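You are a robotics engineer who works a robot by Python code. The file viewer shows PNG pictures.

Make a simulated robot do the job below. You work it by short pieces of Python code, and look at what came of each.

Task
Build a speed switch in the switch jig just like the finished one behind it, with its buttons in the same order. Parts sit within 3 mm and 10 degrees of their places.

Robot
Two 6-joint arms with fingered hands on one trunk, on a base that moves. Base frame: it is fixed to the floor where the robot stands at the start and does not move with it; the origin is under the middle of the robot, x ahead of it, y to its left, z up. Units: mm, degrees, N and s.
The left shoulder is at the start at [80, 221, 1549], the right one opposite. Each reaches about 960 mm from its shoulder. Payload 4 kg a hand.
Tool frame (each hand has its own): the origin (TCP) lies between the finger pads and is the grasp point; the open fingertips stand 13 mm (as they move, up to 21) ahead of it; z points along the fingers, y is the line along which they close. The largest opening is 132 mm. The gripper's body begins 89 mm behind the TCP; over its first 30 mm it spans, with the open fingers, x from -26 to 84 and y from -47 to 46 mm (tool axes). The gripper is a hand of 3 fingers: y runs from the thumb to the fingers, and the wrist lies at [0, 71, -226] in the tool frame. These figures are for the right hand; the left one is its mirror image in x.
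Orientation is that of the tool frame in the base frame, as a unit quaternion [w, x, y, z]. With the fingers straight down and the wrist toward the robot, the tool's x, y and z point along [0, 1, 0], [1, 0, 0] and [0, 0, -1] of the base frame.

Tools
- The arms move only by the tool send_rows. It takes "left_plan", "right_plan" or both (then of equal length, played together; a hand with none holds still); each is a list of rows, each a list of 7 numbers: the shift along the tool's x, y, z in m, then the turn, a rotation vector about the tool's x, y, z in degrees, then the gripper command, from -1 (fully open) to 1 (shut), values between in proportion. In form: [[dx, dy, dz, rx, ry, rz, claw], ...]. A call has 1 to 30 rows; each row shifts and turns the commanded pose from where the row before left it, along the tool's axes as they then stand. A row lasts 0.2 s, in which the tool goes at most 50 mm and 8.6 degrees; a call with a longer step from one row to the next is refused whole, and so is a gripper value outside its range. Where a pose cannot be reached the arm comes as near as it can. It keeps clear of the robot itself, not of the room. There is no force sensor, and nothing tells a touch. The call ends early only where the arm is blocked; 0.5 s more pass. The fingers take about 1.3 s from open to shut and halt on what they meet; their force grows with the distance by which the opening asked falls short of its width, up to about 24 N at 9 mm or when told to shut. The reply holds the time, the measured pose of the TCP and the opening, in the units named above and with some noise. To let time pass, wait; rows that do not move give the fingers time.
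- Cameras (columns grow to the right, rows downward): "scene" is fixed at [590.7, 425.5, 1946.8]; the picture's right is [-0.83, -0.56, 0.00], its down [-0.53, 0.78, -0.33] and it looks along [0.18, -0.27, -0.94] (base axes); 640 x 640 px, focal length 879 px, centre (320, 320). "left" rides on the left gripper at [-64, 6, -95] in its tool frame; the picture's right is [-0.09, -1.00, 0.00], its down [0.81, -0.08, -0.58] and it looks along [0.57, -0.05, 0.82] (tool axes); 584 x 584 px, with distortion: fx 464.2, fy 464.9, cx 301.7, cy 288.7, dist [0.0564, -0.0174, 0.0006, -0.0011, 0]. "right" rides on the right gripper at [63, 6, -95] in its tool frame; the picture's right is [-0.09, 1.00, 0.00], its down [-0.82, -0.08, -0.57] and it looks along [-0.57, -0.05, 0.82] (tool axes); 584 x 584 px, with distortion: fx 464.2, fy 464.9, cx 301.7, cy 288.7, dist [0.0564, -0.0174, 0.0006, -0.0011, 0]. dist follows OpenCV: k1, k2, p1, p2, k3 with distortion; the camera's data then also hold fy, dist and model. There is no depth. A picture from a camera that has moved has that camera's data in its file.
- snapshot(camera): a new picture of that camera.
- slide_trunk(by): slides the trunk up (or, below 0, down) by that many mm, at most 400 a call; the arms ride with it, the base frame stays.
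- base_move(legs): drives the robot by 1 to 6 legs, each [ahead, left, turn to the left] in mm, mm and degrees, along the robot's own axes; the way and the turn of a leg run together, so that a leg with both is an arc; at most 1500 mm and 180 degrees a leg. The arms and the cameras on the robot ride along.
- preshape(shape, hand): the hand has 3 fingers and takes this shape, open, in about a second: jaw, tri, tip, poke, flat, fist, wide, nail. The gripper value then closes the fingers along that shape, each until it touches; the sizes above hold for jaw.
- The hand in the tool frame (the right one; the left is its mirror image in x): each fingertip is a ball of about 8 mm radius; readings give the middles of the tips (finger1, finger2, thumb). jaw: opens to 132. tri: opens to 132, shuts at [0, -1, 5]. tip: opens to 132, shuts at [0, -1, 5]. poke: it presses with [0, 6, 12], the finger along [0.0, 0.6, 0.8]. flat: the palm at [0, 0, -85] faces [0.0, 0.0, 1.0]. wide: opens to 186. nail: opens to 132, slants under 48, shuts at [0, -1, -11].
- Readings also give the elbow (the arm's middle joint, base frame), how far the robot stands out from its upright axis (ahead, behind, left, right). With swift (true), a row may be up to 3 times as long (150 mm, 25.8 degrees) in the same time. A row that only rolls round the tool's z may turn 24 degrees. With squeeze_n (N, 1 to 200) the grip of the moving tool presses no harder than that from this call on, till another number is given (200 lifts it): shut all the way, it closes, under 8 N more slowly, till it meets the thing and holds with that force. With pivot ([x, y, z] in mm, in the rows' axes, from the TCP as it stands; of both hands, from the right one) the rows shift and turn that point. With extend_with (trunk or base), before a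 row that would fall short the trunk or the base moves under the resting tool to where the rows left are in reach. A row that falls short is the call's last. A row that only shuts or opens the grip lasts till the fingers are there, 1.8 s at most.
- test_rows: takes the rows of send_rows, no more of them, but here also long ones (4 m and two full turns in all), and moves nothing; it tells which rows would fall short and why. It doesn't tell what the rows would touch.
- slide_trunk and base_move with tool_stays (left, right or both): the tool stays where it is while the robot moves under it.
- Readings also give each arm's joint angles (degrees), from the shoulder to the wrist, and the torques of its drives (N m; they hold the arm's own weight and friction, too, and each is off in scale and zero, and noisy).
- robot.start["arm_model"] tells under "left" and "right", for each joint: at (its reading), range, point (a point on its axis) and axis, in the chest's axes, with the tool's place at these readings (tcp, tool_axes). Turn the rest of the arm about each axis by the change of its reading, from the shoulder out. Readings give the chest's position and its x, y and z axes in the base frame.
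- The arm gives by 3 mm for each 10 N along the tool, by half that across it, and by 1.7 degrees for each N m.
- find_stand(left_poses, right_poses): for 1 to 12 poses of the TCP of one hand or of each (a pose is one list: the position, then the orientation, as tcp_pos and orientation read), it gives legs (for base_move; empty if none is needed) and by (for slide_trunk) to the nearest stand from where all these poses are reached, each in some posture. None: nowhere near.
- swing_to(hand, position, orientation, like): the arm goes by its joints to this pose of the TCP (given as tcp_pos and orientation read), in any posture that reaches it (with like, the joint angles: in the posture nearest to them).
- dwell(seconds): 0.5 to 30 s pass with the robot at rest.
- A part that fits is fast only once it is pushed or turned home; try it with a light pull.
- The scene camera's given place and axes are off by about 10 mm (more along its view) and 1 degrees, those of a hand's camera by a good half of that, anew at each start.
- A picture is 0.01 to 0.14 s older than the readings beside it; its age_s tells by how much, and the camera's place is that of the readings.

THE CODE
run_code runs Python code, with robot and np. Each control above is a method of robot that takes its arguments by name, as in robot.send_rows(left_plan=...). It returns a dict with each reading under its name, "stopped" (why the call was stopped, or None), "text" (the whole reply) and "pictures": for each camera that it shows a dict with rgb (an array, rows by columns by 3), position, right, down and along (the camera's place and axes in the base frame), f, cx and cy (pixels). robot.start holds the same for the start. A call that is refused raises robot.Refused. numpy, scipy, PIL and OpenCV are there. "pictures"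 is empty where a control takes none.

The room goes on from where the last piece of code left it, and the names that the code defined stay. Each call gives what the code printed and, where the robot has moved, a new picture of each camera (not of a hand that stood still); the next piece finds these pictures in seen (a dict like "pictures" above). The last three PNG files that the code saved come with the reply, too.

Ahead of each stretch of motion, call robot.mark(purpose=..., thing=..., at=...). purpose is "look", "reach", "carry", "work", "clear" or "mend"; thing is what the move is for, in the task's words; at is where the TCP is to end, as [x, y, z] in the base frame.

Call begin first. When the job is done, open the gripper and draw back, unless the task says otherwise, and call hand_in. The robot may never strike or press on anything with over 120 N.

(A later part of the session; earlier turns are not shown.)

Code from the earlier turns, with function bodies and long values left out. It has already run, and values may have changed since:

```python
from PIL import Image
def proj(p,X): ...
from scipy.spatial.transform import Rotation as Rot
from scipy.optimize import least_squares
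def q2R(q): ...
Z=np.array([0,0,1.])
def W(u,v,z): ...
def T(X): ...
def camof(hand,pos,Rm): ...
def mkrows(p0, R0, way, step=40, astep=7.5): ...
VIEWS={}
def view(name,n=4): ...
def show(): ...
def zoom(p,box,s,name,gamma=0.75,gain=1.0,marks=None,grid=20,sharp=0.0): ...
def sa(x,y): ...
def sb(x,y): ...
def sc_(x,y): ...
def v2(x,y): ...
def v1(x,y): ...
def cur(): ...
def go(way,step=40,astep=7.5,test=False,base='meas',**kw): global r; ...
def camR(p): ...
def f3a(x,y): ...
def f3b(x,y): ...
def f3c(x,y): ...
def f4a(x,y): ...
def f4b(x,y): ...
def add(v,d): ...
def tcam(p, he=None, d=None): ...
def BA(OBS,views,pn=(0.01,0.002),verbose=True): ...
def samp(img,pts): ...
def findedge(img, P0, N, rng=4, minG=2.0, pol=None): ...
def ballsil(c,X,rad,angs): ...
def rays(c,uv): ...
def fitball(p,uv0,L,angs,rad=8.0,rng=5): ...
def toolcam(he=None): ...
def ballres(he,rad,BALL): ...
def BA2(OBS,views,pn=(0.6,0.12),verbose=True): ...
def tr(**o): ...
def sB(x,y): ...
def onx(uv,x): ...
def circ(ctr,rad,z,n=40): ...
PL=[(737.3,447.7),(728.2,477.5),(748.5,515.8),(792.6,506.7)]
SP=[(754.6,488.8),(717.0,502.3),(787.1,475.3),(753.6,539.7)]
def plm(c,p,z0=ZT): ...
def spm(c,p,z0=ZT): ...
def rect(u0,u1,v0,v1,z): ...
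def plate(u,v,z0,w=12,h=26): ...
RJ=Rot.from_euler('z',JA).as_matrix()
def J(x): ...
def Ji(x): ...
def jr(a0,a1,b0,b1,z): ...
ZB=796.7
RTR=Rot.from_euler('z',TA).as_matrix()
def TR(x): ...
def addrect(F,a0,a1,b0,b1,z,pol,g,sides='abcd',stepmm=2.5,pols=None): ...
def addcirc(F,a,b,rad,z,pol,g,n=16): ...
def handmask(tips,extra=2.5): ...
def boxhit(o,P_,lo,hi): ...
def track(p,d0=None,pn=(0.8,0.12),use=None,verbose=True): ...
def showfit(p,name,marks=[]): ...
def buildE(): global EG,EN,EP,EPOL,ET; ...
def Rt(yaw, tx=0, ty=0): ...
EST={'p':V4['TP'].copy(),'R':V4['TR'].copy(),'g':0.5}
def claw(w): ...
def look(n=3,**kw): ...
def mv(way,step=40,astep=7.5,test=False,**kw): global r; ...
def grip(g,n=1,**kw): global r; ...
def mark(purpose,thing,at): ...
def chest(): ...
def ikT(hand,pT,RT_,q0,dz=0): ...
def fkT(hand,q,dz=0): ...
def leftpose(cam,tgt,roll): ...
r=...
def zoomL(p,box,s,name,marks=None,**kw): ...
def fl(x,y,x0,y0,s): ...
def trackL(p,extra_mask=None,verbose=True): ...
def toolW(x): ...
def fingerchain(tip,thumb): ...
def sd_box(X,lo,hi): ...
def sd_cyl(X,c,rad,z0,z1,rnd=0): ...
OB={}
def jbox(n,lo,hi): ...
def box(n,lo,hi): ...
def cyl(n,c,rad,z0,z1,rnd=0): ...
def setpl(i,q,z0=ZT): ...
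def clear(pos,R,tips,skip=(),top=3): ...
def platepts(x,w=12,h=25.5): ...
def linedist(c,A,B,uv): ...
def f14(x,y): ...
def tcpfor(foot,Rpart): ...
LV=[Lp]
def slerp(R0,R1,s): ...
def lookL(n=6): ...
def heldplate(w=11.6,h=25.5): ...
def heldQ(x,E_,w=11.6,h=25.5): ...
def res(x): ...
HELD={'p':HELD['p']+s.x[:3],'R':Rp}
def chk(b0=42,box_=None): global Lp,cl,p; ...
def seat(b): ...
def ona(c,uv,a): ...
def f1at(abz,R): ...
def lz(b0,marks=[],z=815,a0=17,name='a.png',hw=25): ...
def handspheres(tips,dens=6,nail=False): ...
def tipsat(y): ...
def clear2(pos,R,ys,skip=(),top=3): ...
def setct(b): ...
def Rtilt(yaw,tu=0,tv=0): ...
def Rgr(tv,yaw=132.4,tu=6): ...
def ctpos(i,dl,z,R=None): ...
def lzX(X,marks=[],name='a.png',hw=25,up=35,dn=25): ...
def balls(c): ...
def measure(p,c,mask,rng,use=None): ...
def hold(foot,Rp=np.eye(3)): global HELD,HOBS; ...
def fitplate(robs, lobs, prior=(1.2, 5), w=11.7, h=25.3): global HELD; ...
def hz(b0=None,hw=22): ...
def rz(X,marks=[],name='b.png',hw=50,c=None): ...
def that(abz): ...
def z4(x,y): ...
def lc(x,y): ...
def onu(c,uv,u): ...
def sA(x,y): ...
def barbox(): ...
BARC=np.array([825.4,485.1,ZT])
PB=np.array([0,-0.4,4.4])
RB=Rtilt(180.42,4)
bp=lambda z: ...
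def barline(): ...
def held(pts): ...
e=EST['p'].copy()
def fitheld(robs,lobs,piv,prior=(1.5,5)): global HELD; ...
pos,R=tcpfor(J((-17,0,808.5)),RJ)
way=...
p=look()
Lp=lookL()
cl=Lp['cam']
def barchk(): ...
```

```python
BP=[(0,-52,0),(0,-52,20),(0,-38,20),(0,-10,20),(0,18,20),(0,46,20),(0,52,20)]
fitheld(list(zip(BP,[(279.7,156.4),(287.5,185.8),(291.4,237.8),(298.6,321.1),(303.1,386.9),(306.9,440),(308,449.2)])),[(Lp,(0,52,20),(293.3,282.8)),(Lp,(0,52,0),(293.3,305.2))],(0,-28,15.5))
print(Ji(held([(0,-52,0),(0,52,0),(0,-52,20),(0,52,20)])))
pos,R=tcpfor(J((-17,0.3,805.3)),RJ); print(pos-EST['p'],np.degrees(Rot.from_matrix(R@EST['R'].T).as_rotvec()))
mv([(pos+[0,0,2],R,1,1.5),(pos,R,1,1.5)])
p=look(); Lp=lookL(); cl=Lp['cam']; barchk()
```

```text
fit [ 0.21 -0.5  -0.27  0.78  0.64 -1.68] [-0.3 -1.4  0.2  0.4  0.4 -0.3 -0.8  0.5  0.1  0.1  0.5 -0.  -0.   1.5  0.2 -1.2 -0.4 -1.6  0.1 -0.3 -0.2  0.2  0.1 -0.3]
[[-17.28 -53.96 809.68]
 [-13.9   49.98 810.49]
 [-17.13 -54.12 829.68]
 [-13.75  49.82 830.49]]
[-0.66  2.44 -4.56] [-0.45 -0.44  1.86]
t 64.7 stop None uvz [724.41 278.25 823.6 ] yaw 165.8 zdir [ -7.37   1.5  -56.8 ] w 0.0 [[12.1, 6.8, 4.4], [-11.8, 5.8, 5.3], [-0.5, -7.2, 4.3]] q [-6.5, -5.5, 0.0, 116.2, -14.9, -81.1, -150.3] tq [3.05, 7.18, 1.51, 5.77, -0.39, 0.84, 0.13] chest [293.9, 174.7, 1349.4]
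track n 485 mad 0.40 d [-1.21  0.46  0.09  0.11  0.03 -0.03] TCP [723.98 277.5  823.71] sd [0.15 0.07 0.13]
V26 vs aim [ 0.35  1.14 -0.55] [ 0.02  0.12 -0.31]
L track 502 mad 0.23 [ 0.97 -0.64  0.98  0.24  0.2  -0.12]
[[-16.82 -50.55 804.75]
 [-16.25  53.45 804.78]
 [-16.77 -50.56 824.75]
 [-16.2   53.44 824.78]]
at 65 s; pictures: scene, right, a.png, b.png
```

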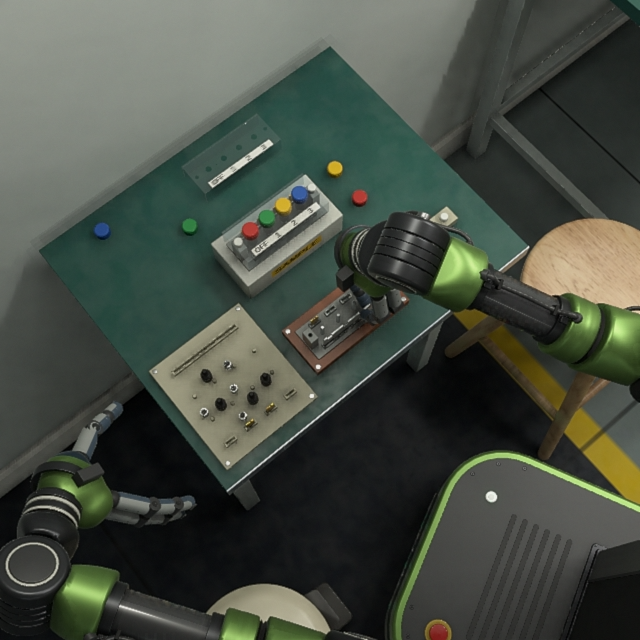

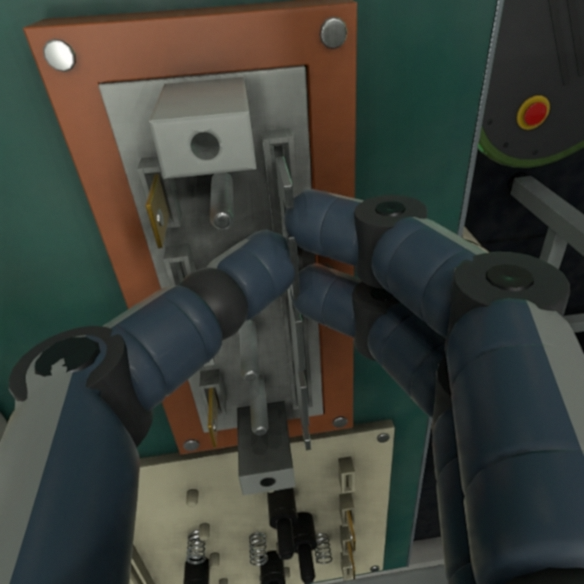

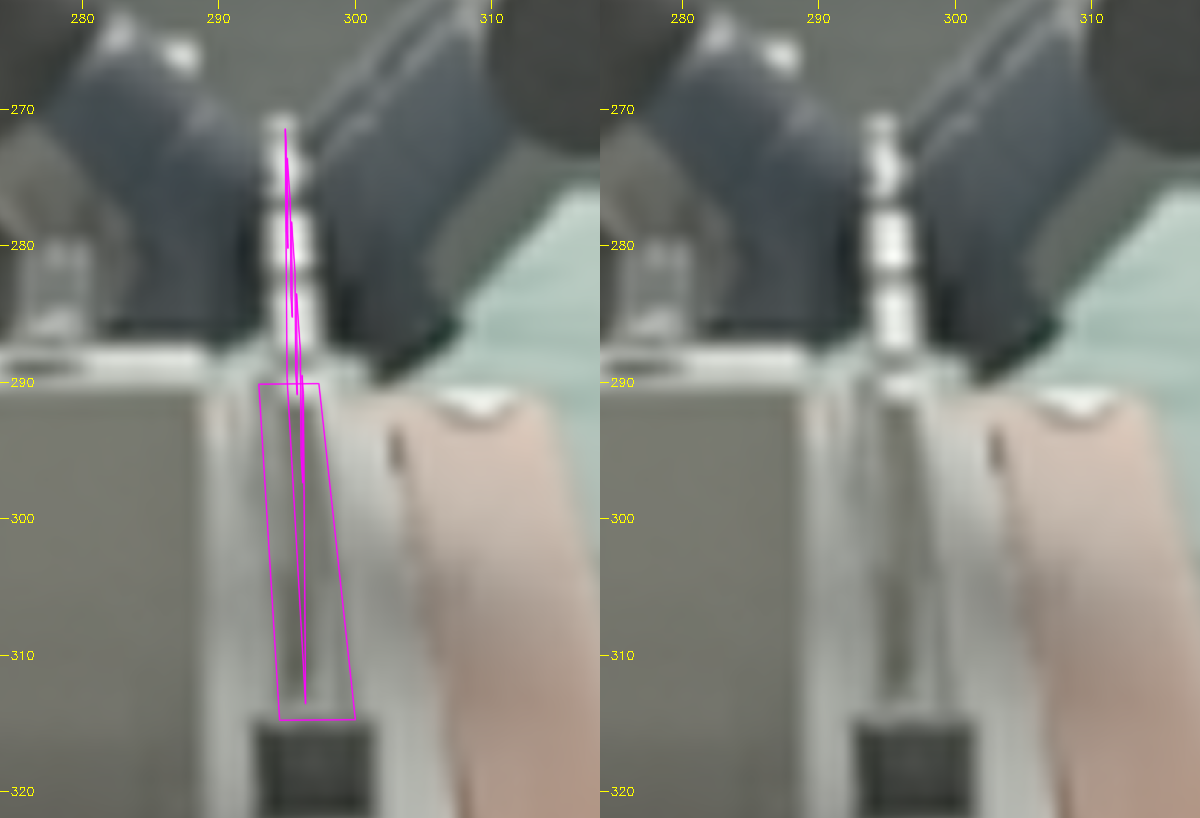

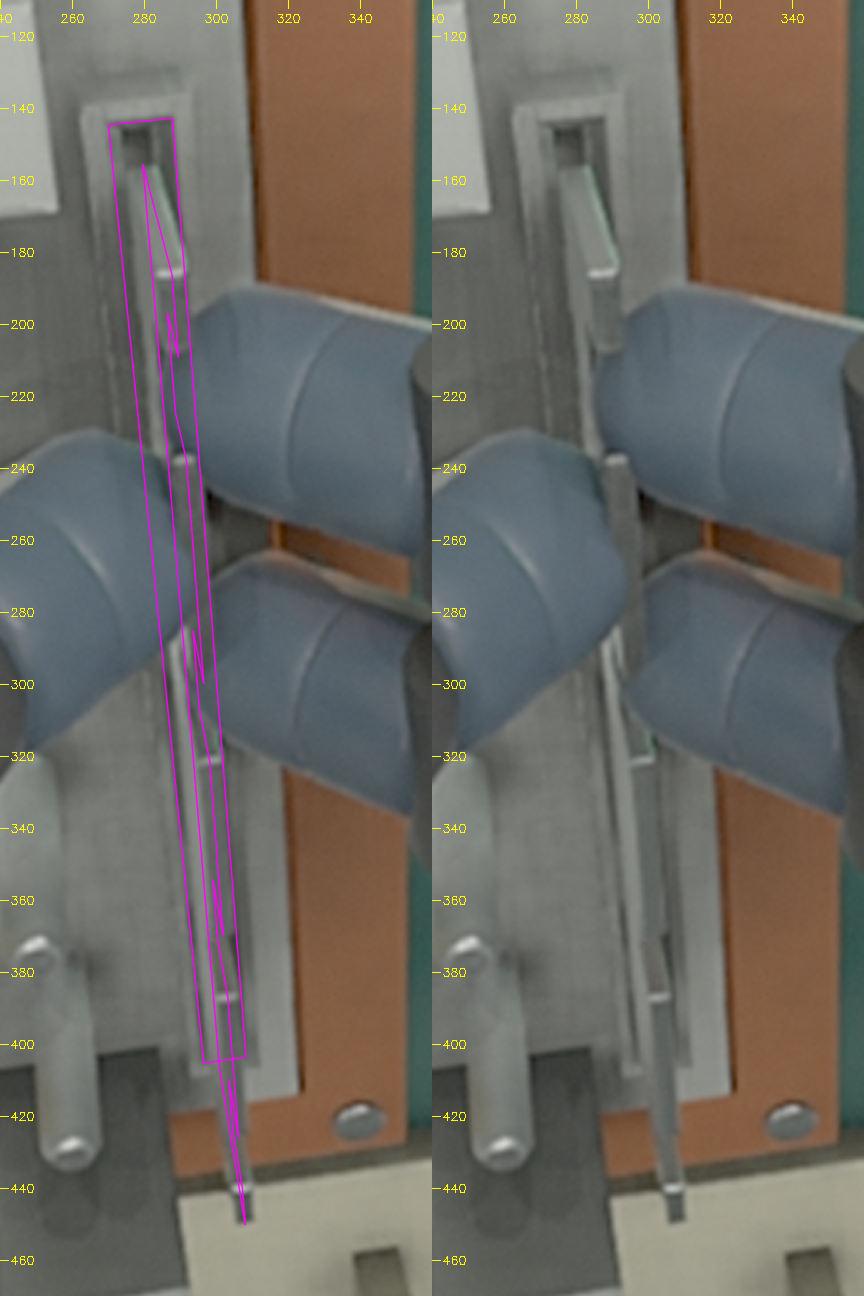

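```python
pos,R=tcpfor(J((-17.1,0,804.2)),RJ); print(pos-EST['p'],np.degrees(Rot.from_matrix(R@EST['R'].T).as_rotvec()))
mv([(pos,R,1,0.9)])
p=look(); Lp=lookL(); cl=Lp['cam']; barchk()
```

```text
[-0.44 -1.44 -0.55] [-0.02 -0.12  0.31]
t 65.2 stop None uvz [723.59 275.72 823.8 ] yaw 166.2 zdir [ -7.28   1.41 -56.82] w 0.0 [[12.1, 6.8, 4.4], [-11.8, 5.8, 5.3], [-0.5, -7.2, 4.3]] q [-6.3, -5.7, 0.0, 116.4, -14.7, -81.1, -150.9] tq [4.16, 7.06, 1.83, 6.45, -0.52, 0.75, 0.1] chest [293.9, 174.7, 1349.4]
track n 493 mad 0.42 d [-1.14 -0.17 -0.21 -0.04 -0.   -0.16] TCP [723.77 276.57 823.17] sd [0.15 0.07 0.14]
V27 vs aim [0.23 0.51 0.02] [-0.01  0.15 -0.04]
L track 498 mad 0.23 [ 1.01 -0.59  0.92  0.22  0.22 -0.12]
[[-16.93 -51.49 804.22]
 [-16.86  52.51 804.21]
 [-16.88 -51.49 824.22]
 [-16.81  52.51 824.21]]
at 65 s; pictures: scene, a.png, b.png
```

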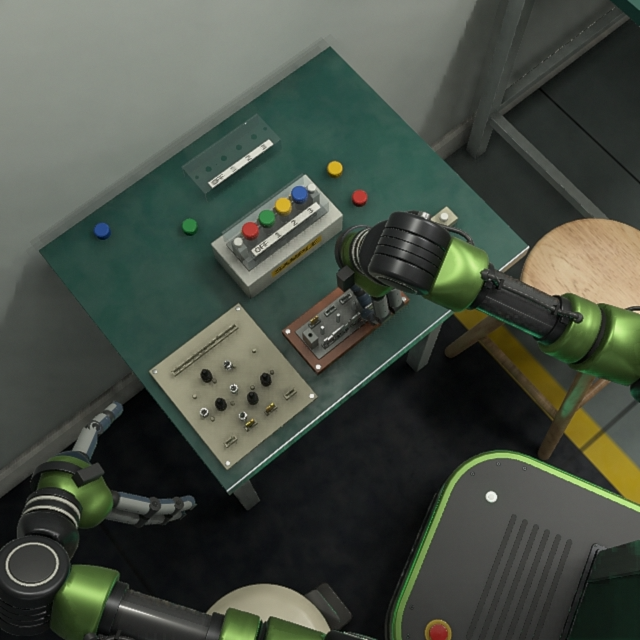

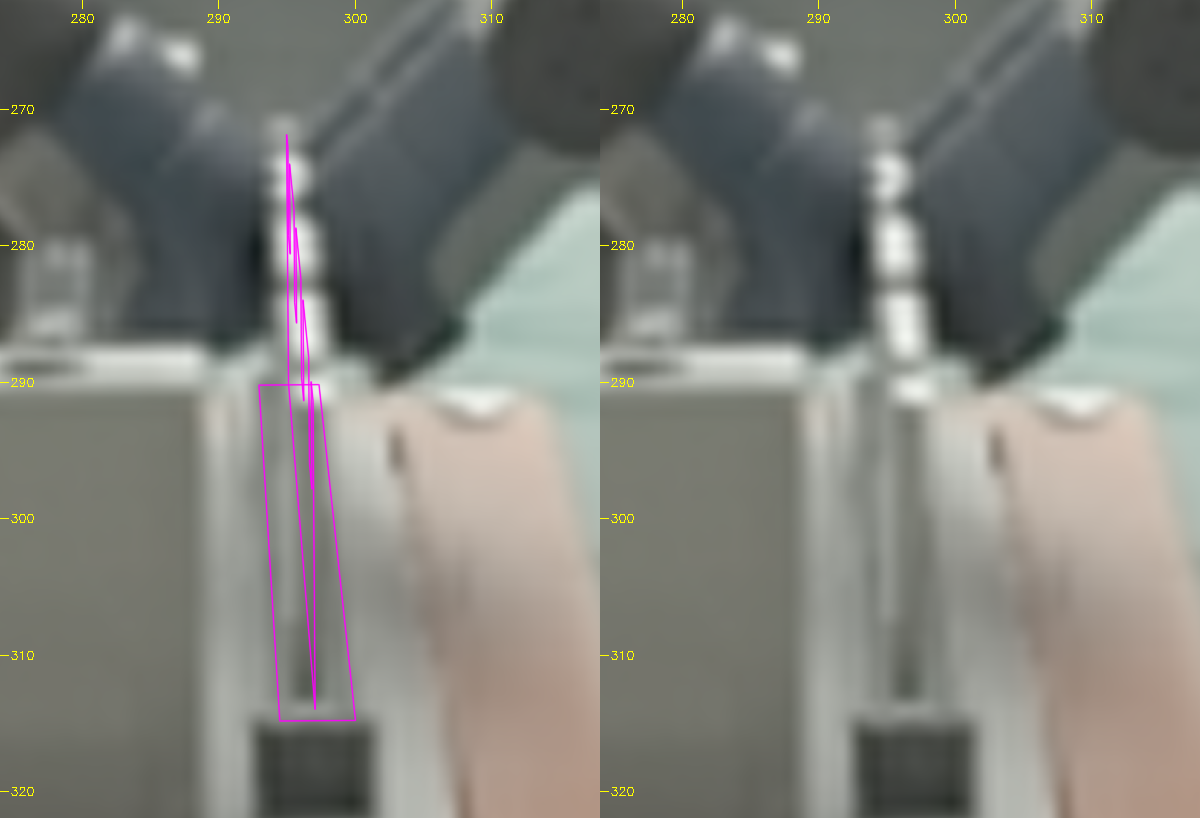

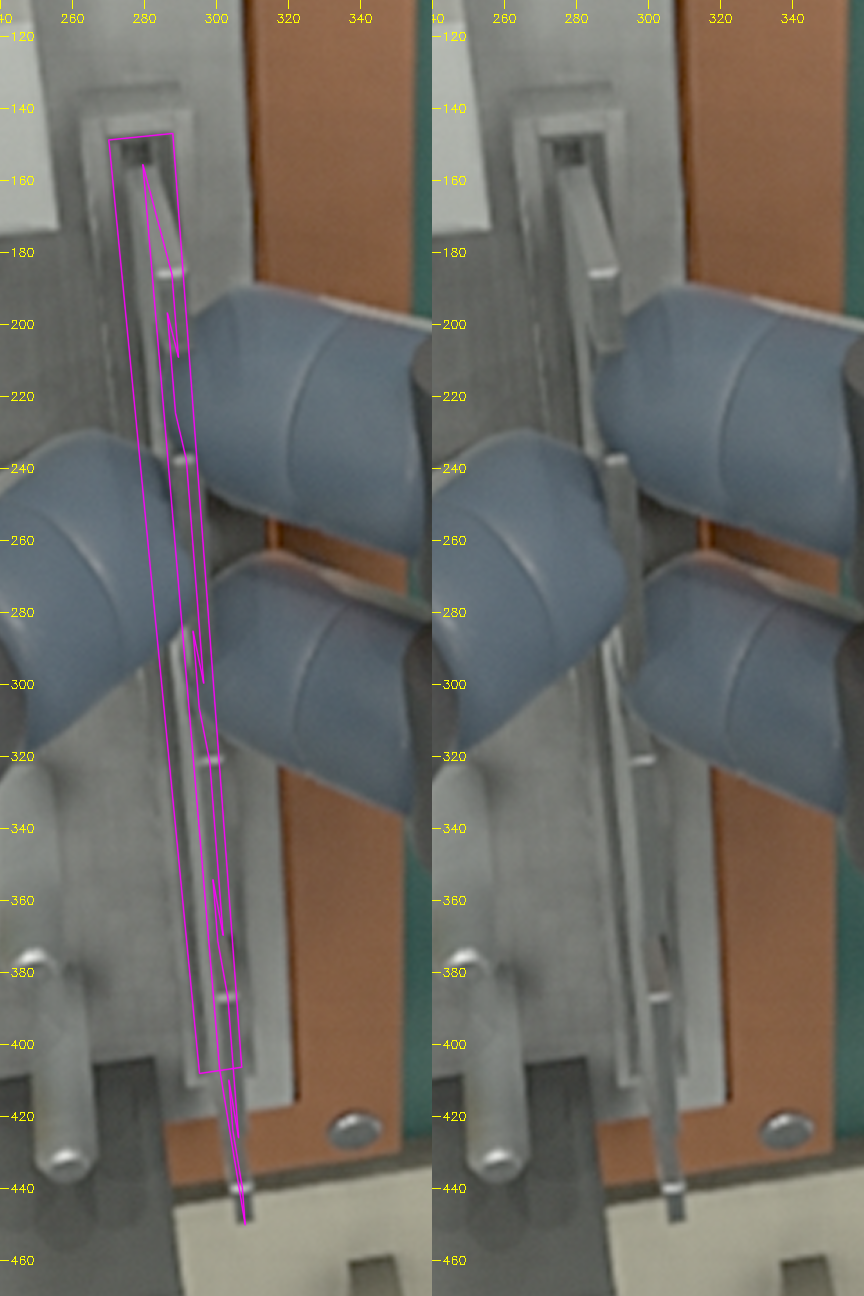

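```python
e=EST['p'].copy(); R=EST['R'].copy()
mv([(e+[0,-0.4,-2],R,1,2),(e+[0,-0.4,-7.6],R,1,2)])
p=look(); Lp=lookL(); cl=Lp['cam']; barchk(); print(clear2(EST['p'],EST['R'],(7,10,12)))
```

```text
t 66.4 stop None uvz [724.19 274.75 816.  ] yaw 166.2 zdir [ -7.24   1.66 -56.82] w 0.0 [[12.1, 6.8, 4.4], [-11.8, 5.8, 5.3], [-0.5, -7.2, 4.3]] q [-6.1, -6.2, 0.0, 115.5, -14.5, -79.5, -150.6] tq [3.8, 6.32, 2.47, 6.15, -0.56, 0.56, 0.15] chest [294.0, 174.6, 1349.4]
track n 472 mad 0.56 d [-0.84  0.57  1.77 -0.19  0.1  -0.09] TCP [724.19 275.69 816.41] sd [0.17 0.09 0.14]
V28 vs aim [ 0.42 -0.48  0.84] [0.06 0.03 0.17]
L track 487 mad 0.25 [ 0.76 -0.66  0.96  0.23  0.19 -0.1 ]
[[-16.46 -52.35 797.44]
 [-16.69  51.65 797.53]
 [-16.39 -52.37 817.44]
 [-16.63  51.63 817.53]]
[(0.2, 'barslot'), (1.7, 'jct-42'), (2.9, 'post-14')]
at 66 s; pictures: scene, right, a.png, b.png
```

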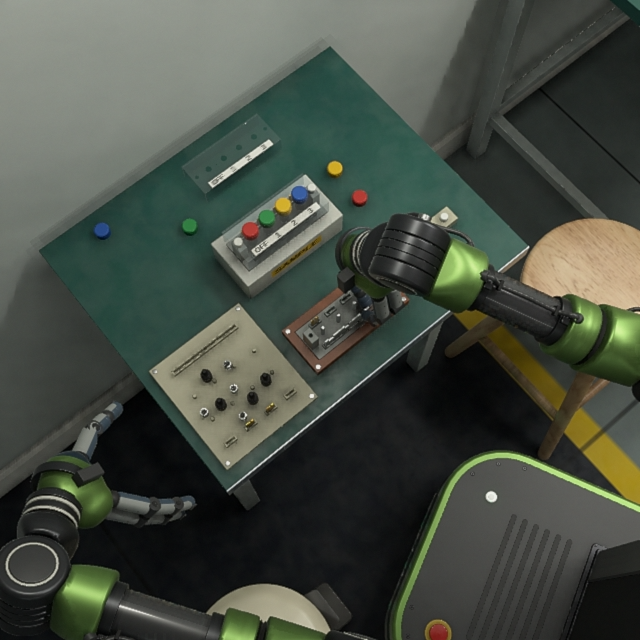

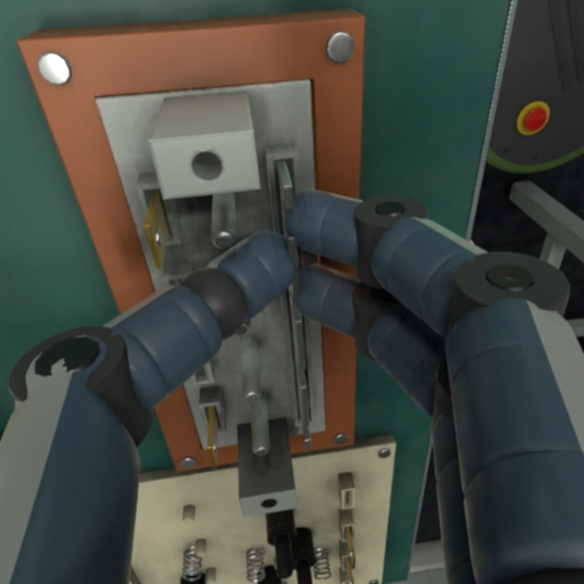

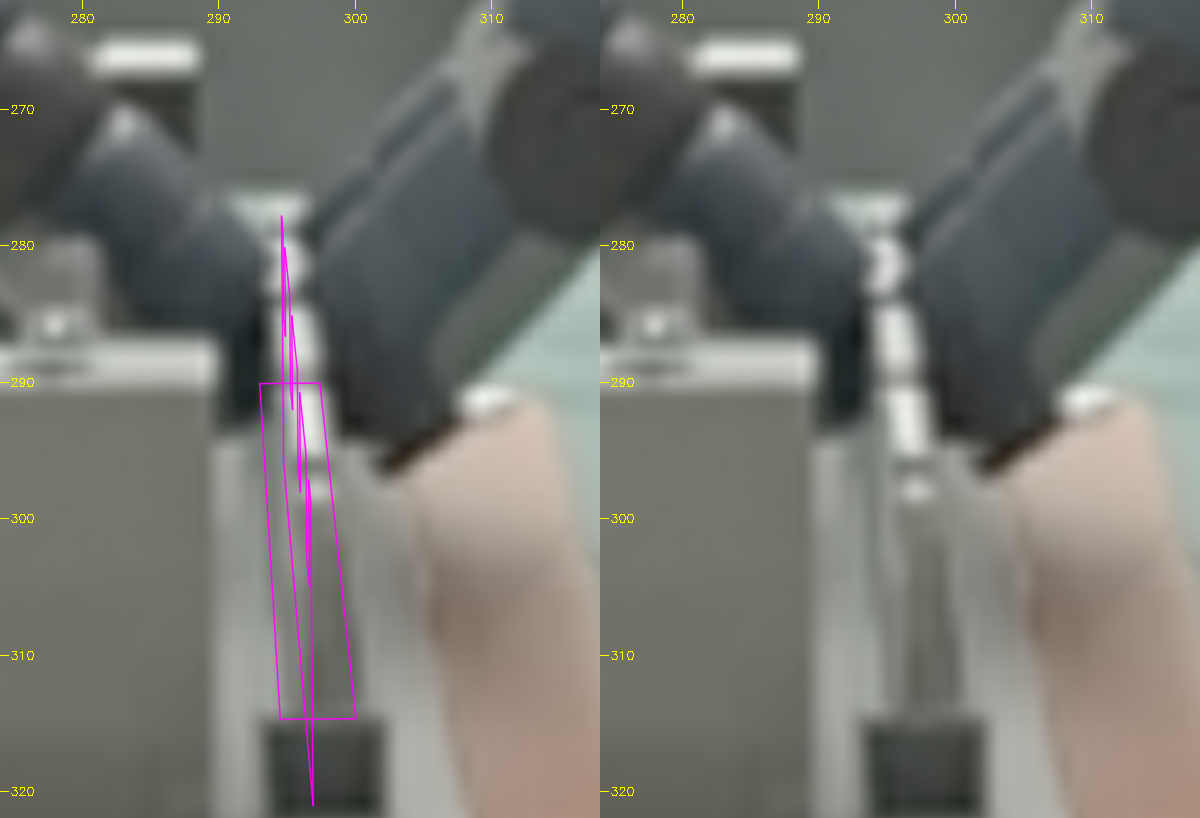

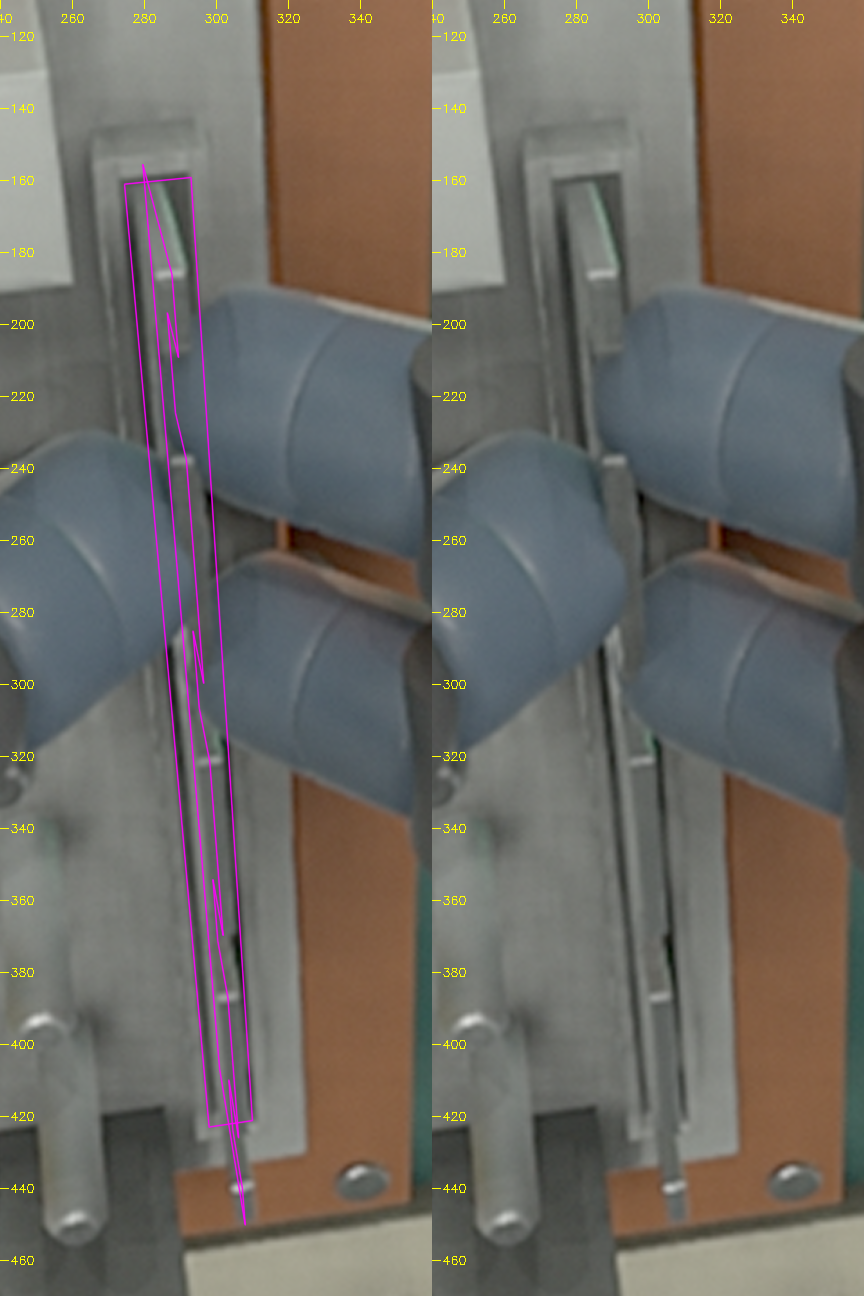

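```python
A_,B_=LV[-2]['rgb'],LV[-1]['rgb']
d=np.clip(128+3*(B_-A_),0,255)[::-1,::-1].astype(np.uint8)
Image.fromarray(d).resize((1168,1168),Image.BICUBIC).save('a.png')
idx,E,e=p['fit']; print({str(g):round(float(-np.median(e[EG[idx]==g])),2) for g in sorted(set(EG[idx]))})
q=VIEWS['V27']; idx,E,e=q['fit']; print({str(g):round(float(-np.median(e[EG[idx]==g])),2) for g in sorted(set(EG[idx]))})
showfit(p,'b.png')
```

```text
{'barslota': 1.51, 'barslotc': 0.51, 'barslotd': -0.07, 'hole-63': -0.11, 'hole63': -0.34, 'jiga': -0.82, 'jigb': -1.3, 'jigc': -0.4, 'jigd': -0.07, 'js-33-77': -0.2, 'js-3377': 0.18, 'js33-77': -0.08, 'js3377': 0.18, 'pocketa': 1.25, 'pocketb': 0.35, 'pocketc': 0.3, 'pocketd': 0.37, 'slot-42a': 0.46, 'slot-42b': 0.34, 'slot-42c': -0.49, 'slot14b': -0.29, 'slot14c': 0.62, 'slot42a': -0.34, 'slot42b': -0.85, 'traya': -0.37, 'trayd': -1.08, 'ts-82-72': 0.34}
{'barslota': 0.32, 'barslotc': 0.58, 'barslotd': -0.62, 'hole-63': 0.44, 'hole63': -0.24, 'jiga': -0.57, 'jigb': -2.11, 'jigc': -0.55, 'jigd': 1.05, 'js-33-77': -0.05, 'js-3377': -0.14, 'js33-77': -0.15, 'js3377': 0.5, 'pocketa': 0.35, 'pocketb': 0.42, 'pocketc': 0.32, 'pocketd': -0.06, 'slot-14a': -0.37, 'slot-14b': 0.4, 'slot-42a': -0.01, 'slot-42b': 0.01, 'slot-42c': -0.14, 'slot14c': 0.61, 'slot42a': -0.65, 'slot42b': -0.56, 'traya': -0.12, 'trayc': -0.42, 'trayd': -0.14, 'ts-82-72': 0.29, 'ts-8272': 0.12}
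at 66 s; pictures: a.png, b.png
```

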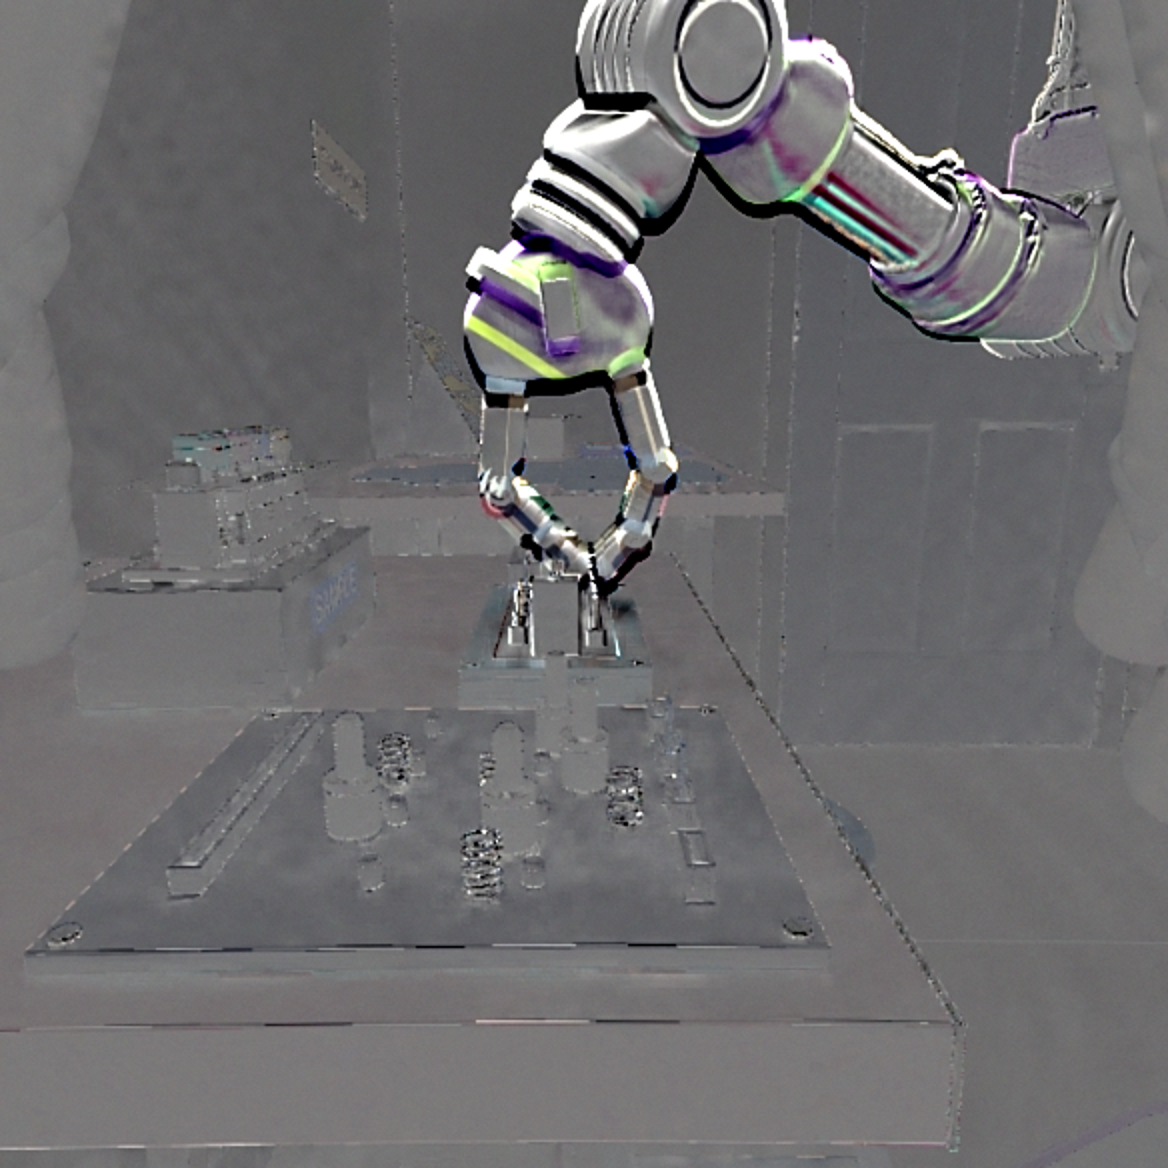

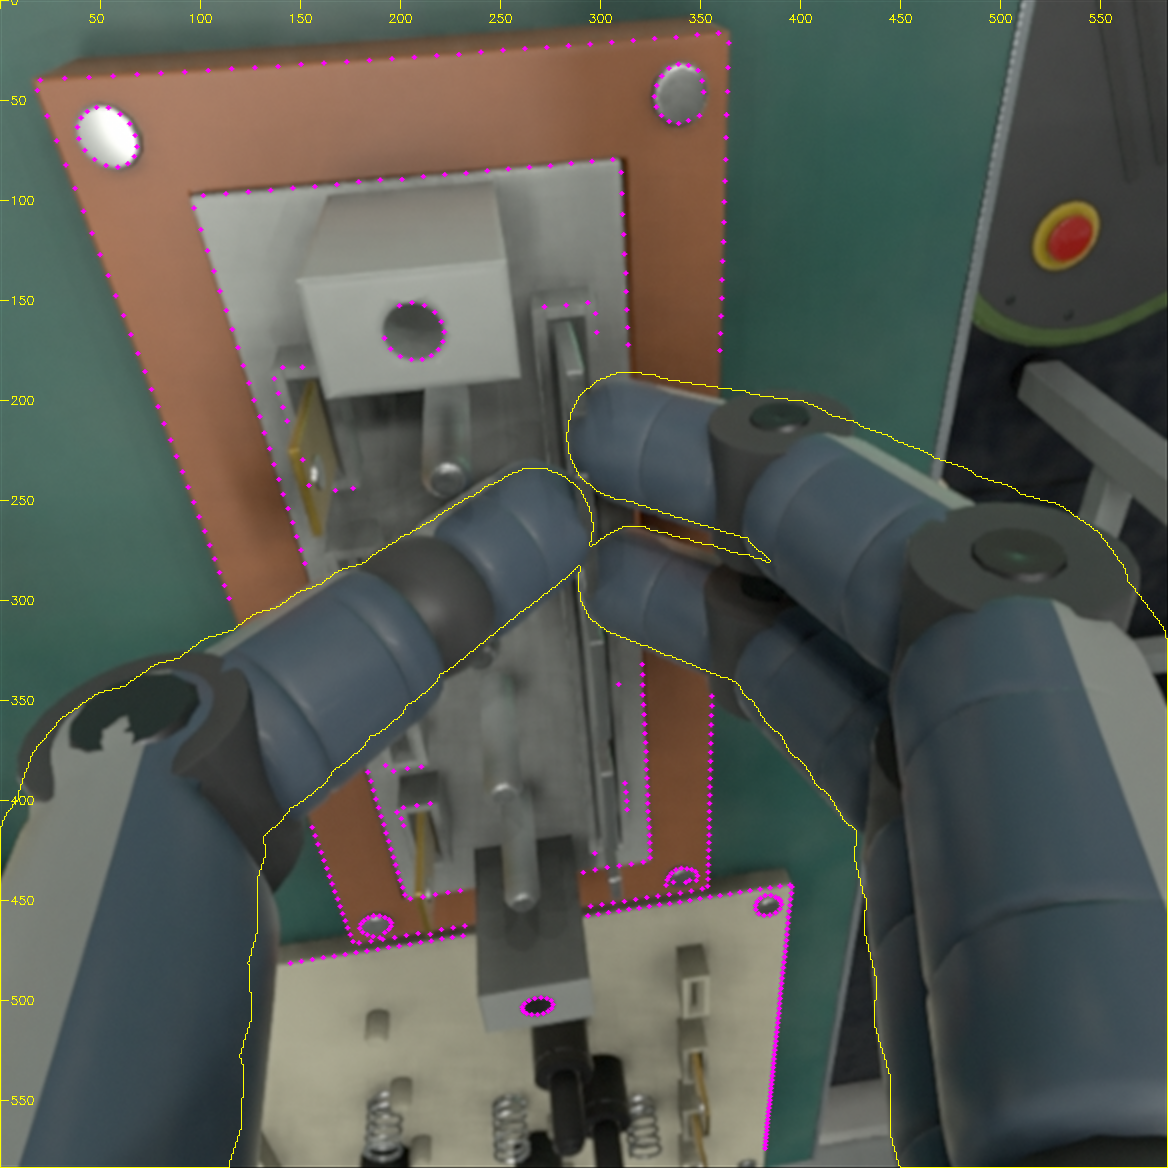

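```python
e=EST['p'].copy(); R=EST['R'].copy()
mark('clear','latch bar',e+[0,0,36])
mv([(e+[-0.3,0,-0.3],R,claw(6)),(e+[-0.3,0,-0.3],R,claw(6)),(e+[-0.3,0,4],R,claw(6)),(e+[-0.3,0,14],R,claw(6),10),(e+[2,0,40],R,claw(8),14)])
p=look(); Lp=lookL(); cl=Lp['cam']
bs=J(barline()+[-17,0,ZB])
lzX(J((0,20,812)),[bs,seat(42),seat(-42)],hw=33,up=40,dn=30)
mk=[proj(p['cam'],m) for m in (bs,seat(42),seat(-42))]
Image.fromarray(np.hstack([zoom(p,(160,70,340,400),3.6,None,sharp=1,gamma=0.6,marks=m) for m in (mk,None)])).save('b.png')
```

```text
t 68.6 stop None uvz [725.98 277.88 856.5 ] yaw 166.2 zdir [ -7.02   1.78 -56.84] w 9.1 [[11.7, 12.6, 4.9], [-11.5, 11.6, 4.3], [0.2, -13.2, 4.5]] q [-6.0, -4.2, 0.0, 120.5, -14.2, -86.0, -152.4] tq [2.63, 8.09, 1.13, 5.61, -0.59, 0.59, 0.15] chest [293.9, 174.7, 1349.4]
track n 546 mad 0.37 d [-1.21 -0.42  1.08 -0.07  0.01  0.03] TCP [725.95 275.78 855.5 ] sd [0.17 0.08 0.16]
V29 vs aim [-0.24  0.09 -0.91] [ 0.27 -0.26  0.08]
L track 518 mad 0.25 [ 0.95 -0.66  0.96  0.24  0.2  -0.11]
at 69 s; pictures: scene, right, a.png, b.png
```

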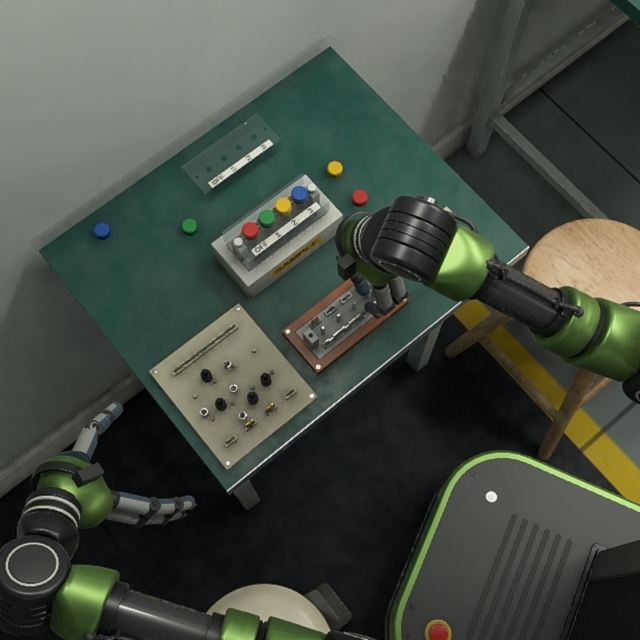

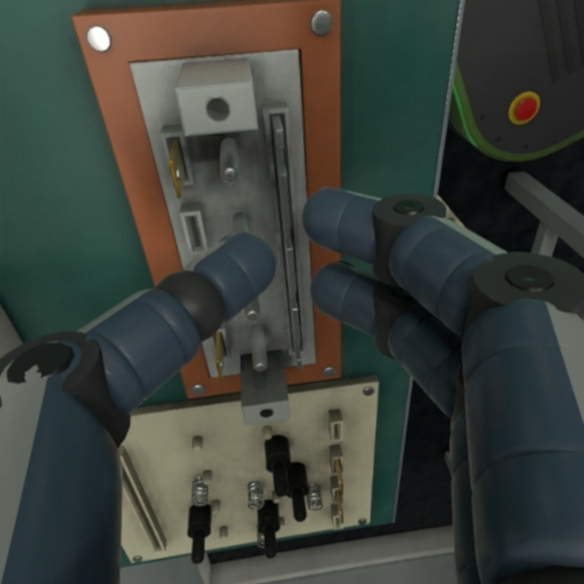

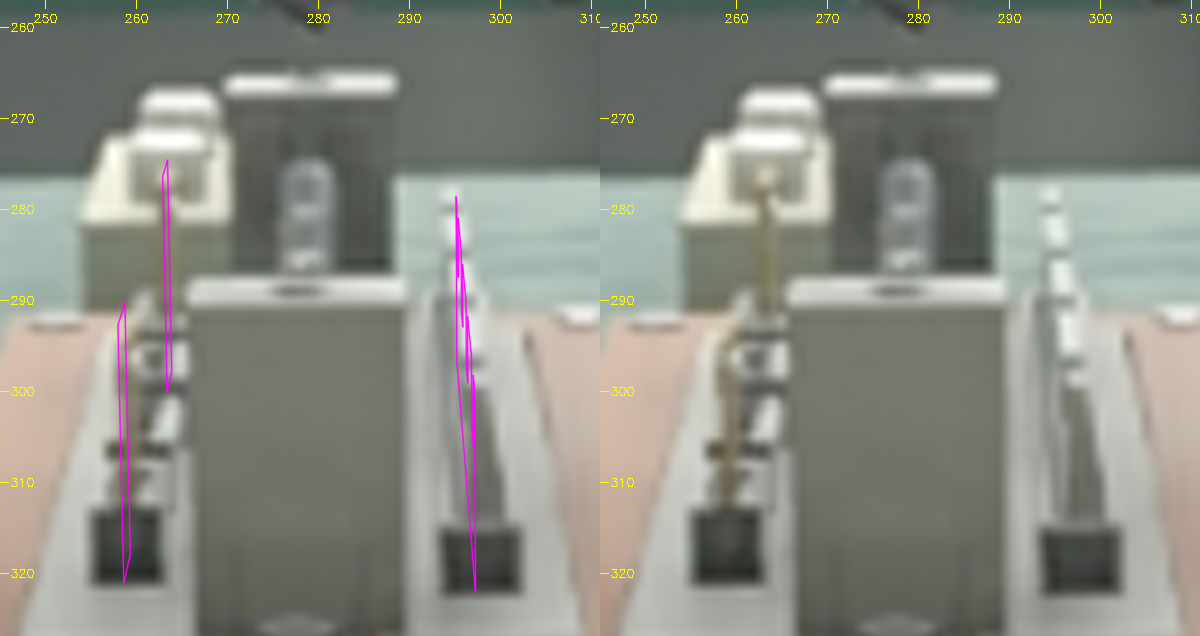

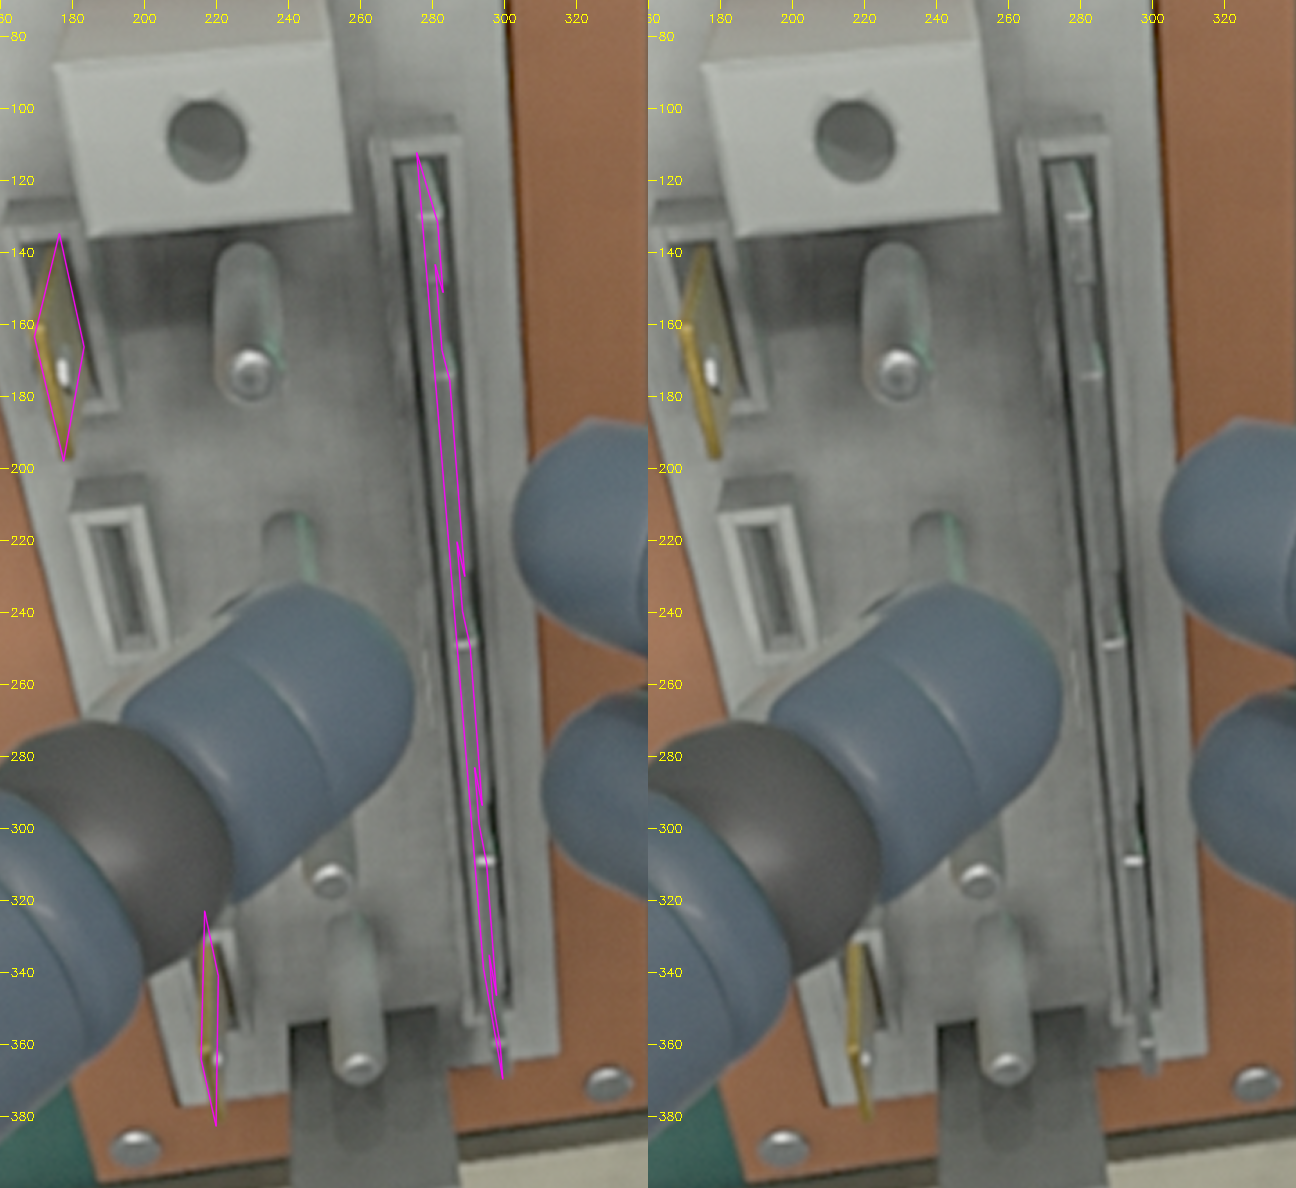

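```python
jbox('jbar',(-18,-52,790),(-16,52,816.7)); OB.pop('bar',None)
def pinchgeo(rad,give=0.7):
    D=2*(rad+8-give); dy=np.sqrt(D*D-144); y=(dy-0.8)/2
    f=np.array([12,y,5.3]); t=np.array([0,-y-0.8,3.9]); n=(f-t)/np.linalg.norm(f-t)
    return y,(f+t)/2,n
def Rpinch(rad,ang,roll=0):
    # orientation with the thumb-to-finger line level along table angle ang; roll leans the hand about that line
    y,m,n=pinchgeo(rad); dn=np.array([0,0,1.])-n*n[2]; dn/=np.linalg.norm(dn)
    A=np.stack([n,dn,np.cross(n,dn)],1)
    N=np.array([np.cos(np.radians(ang)),np.sin(np.radians(ang)),0]); B=np.stack([N,-Z,np.cross(N,-Z)],1)
    return Rot.from_rotvec(N*np.radians(roll)).as_matrix()@B@A.T
def gclear(rad,X,ang,roll=0,skip=(),op=4,top=3):
    y,m,n=pinchgeo(rad); R=Rpinch(rad,ang,roll); pos=np.asarray(X)-R@m; d={}
    for tp in (np.array([[12,y,5.3],[-12,3,5],[0,-y-.8,3.9]]),tipsat(y+op)):
        for v,nm in clear(pos,R,tp,skip,top=6): d[nm]=min(d.get(nm,99),v)
    return sorted((v,nm) for nm,v in d.items())[:top],pos,R
def scan(rad,X,skip,roll=0,angs=range(120,241,10),op=4):
    for ang in angs:
        cl_,pos,R=gclear(rad,X,ang,roll,skip,op); q,e=ikT('right',pos+[0,0,40],R,r['right_joint angles'])
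        print('   ',ang,cl_,'q6 %.0f q7 %.0f e %.1f'%(q[5],q[6],e))
for i in (2,3):
    print('spring',i); scan(4.5,[*SP[i],797],['sp%d'%i,'tray'],angs=range(140,241,20))
for b in (-42,42):
    for z in (829,):
        print('post',b,z); scan(4.5,J((0,b,z)),['post%d'%b],angs=range(140,241,10),op=3)
print('P2'); scan(3.6,[*PL[1],814],['pls1'],angs=range(140,241,20))
print('P2 place'); scan(3.6,J((0,-42,839)),[],angs=range(140,241,20))
```

```text
spring 2
    140 [(-9.4, 'pls3'), (-5.9, 'plb3'), (5.0, 'peg11')] q6 -115 q7 -70 e 0.2
    160 [(-8.0, 'plb3'), (-6.4, 'pls3'), (1.7, 'peg12')] q6 -106 q7 -88 e 0.0
    180 [(-3.4, 'plb3'), (-3.0, 'peg12'), (-0.3, 'pls3')] q6 -96 q7 -105 e 0.0
    200 [(-1.4, 'peg11'), (-1.0, 'plb3'), (-0.7, 'peg12')] q6 -86 q7 -122 e 0.0
    220 [(-3.0, 'sp0'), (-2.9, 'peg11'), (0.1, 'peg12')] q6 -78 q7 -141 e 0.0
    240 [(-3.2, 'peg11'), (-2.8, 'sp0'), (3.4, 'plb3')] q6 -72 q7 -161 e 0.0
spring 3
    140 [(2.8, 'peg03'), (3.9, 'plb2'), (7.0, 'pls2')] q6 -114 q7 -61 e 0.0
    160 [(-0.4, 'peg03'), (2.1, 'pls3'), (4.8, 'peg13')] q6 -106 q7 -80 e 0.0
    180 [(-2.8, 'peg03'), (2.9, 'peg13'), (8.3, 'pls3')] q6 -97 q7 -97 e 0.0
    200 [(-3.3, 'peg03'), (4.5, 'peg13'), (5.5, 'plb2')] q6 -87 q7 -114 e 0.0
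    220 [(-2.7, 'peg03'), (1.6, 'plb2'), (5.0, 'pls2')] q6 -78 q7 -133 e 0.0
    240 [(-2.9, 'plb2'), (0.3, 'peg03'), (0.5, 'pls2')] q6 -71 q7 -154 e 0.0
post -42 829
    140 [(-4.3, 'pillarR'), (-1.5, 'jct-42'), (3.1, 'jbar')] q6 -115 q7 -95 e 30.8
    150 [(-2.1, 'pillarR'), (0.1, 'jct-42'), (2.7, 'jbar')] q6 -115 q7 -103 e 6.2
    160 [(-1.0, 'jct-42'), (0.5, 'pillarR'), (1.3, 'post-14')] q6 -111 q7 -111 e 0.0
    170 [(-1.3, 'jct-42'), (-0.8, 'post-14'), (2.7, 'jbar')] q6 -106 q7 -118 e 0.0
    180 [(-1.5, 'jct-42'), (-0.5, 'post-14'), (2.7, 'jbar')] q6 -101 q7 -126 e 0.0
    190 [(-1.5, 'jct-42'), (1.2, 'post-14'), (2.8, 'jbar')] q6 -96 q7 -134 e 0.0
    200 [(-1.4, 'jct-42'), (1.9, 'post-14'), (3.0, 'pillarR')] q6 -91 q7 -142 e 0.0
    210 [(-1.1, 'jct-42'), (1.1, 'pillarR'), (2.5, 'post-14')] q6 -87 q7 -151 e 0.0
    220 [(-0.8, 'pillarR'), (-0.3, 'jct-42'), (1.8, 'jbar')] q6 -84 q7 -160 e 0.0
    230 [(-3.0, 'pillarR'), (0.7, 'jct-42'), (1.9, 'jbar')] q6 -82 q7 -170 e 0.0
    240 [(-4.8, 'pillarR'), (2.0, 'jbar'), (3.2, 'jct-42')] q6 -80 q7 -172 e 34.5
post 42 829
    140 [(-5.5, 'pillarL'), (-1.5, 'jct42'), (3.1, 'jbar')] q6 -115 q7 -86 e 47.4
    150 [(-8.2, 'pillarL'), (0.1, 'jct42'), (2.7, 'jbar')] q6 -115 q7 -95 e 22.4
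    160 [(-8.2, 'pillarL'), (-1.0, 'jct42'), (2.7, 'jbar')] q6 -114 q7 -103 e 0.0
    170 [(-8.5, 'pillarL'), (-1.3, 'jct42'), (2.7, 'jbar')] q6 -109 q7 -110 e 0.0
    180 [(-8.5, 'pillarL'), (-1.5, 'jct42'), (2.7, 'jbar')] q6 -104 q7 -118 e 0.0
    190 [(-8.5, 'pillarL'), (-1.5, 'jct42'), (2.8, 'jbar')] q6 -99 q7 -126 e 0.0
    200 [(-8.5, 'pillarL'), (-1.4, 'jct42'), (3.2, 'jbar')] q6 -94 q7 -134 e 0.0
    210 [(-8.5, 'pillarL'), (-1.1, 'jct42'), (4.2, 'jbar')] q6 -90 q7 -142 e 0.0
    220 [(-8.5, 'pillarL'), (-0.3, 'jct42'), (2.8, 'jbar')] q6 -86 q7 -151 e 0.0
    230 [(-8.5, 'pillarL'), (0.7, 'jct42'), (2.1, 'jbar')] q6 -83 q7 -161 e 0.0
    240 [(-6.1, 'pillarL'), (2.0, 'jbar'), (3.2, 'jct42')] q6 -82 q7 -171 e 0.0
P2
    140 [(1.4, 'pls0'), (3.5, 'sp0'), (3.7, 'pls2')] q6 -115 q7 -67 e 47.6
    160 [(3.9, 'plb1'), (5.8, 'sp0'), (5.9, 'ct2')] q6 -115 q7 -85 e 1.7
    180 [(3.9, 'plb1'), (5.1, 'ct1'), (6.4, 'sp1')] q6 -105 q7 -102 e 0.0
    200 [(2.1, 'ct1'), (3.2, 'sp1'), (3.9, 'plb1')] q6 -95 q7 -118 e 0.0
    220 [(0.9, 'ct2'), (2.9, 'ct1'), (3.3, 'sp1')] q6 -86 q7 -136 e 0.0
    240 [(1.8, 'ct2'), (3.2, 'sp1'), (3.9, 'plb1')] q6 -79 q7 -155 e 0.0
P2 place
    140 [(2.4, 'pillarR'), (6.0, 'jct-42'), (9.1, 'post-42')] q6 -115 q7 -94 e 44.0
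    160 [(4.2, 'pillarR'), (6.3, 'jct-42'), (9.1, 'post-42')] q6 -114 q7 -110 e 0.0
    180 [(6.3, 'jct-42'), (6.4, 'post-14'), (8.3, 'pillarR')] q6 -104 q7 -125 e 0.0
    200 [(5.8, 'pillarR'), (6.4, 'jct-42'), (8.1, 'post-14')] q6 -94 q7 -141 e 0.0
    220 [(2.8, 'pillarR'), (7.3, 'jct-42'), (8.1, 'post-14')] q6 -87 q7 -158 e 0.0
    240 [(0.9, 'pillarR'), (8.1, 'jct-42'), (9.1, 'post-42')] q6 -83 q7 -172 e 24.0
at 69 s; pictures: none, as the robot has not moved
```

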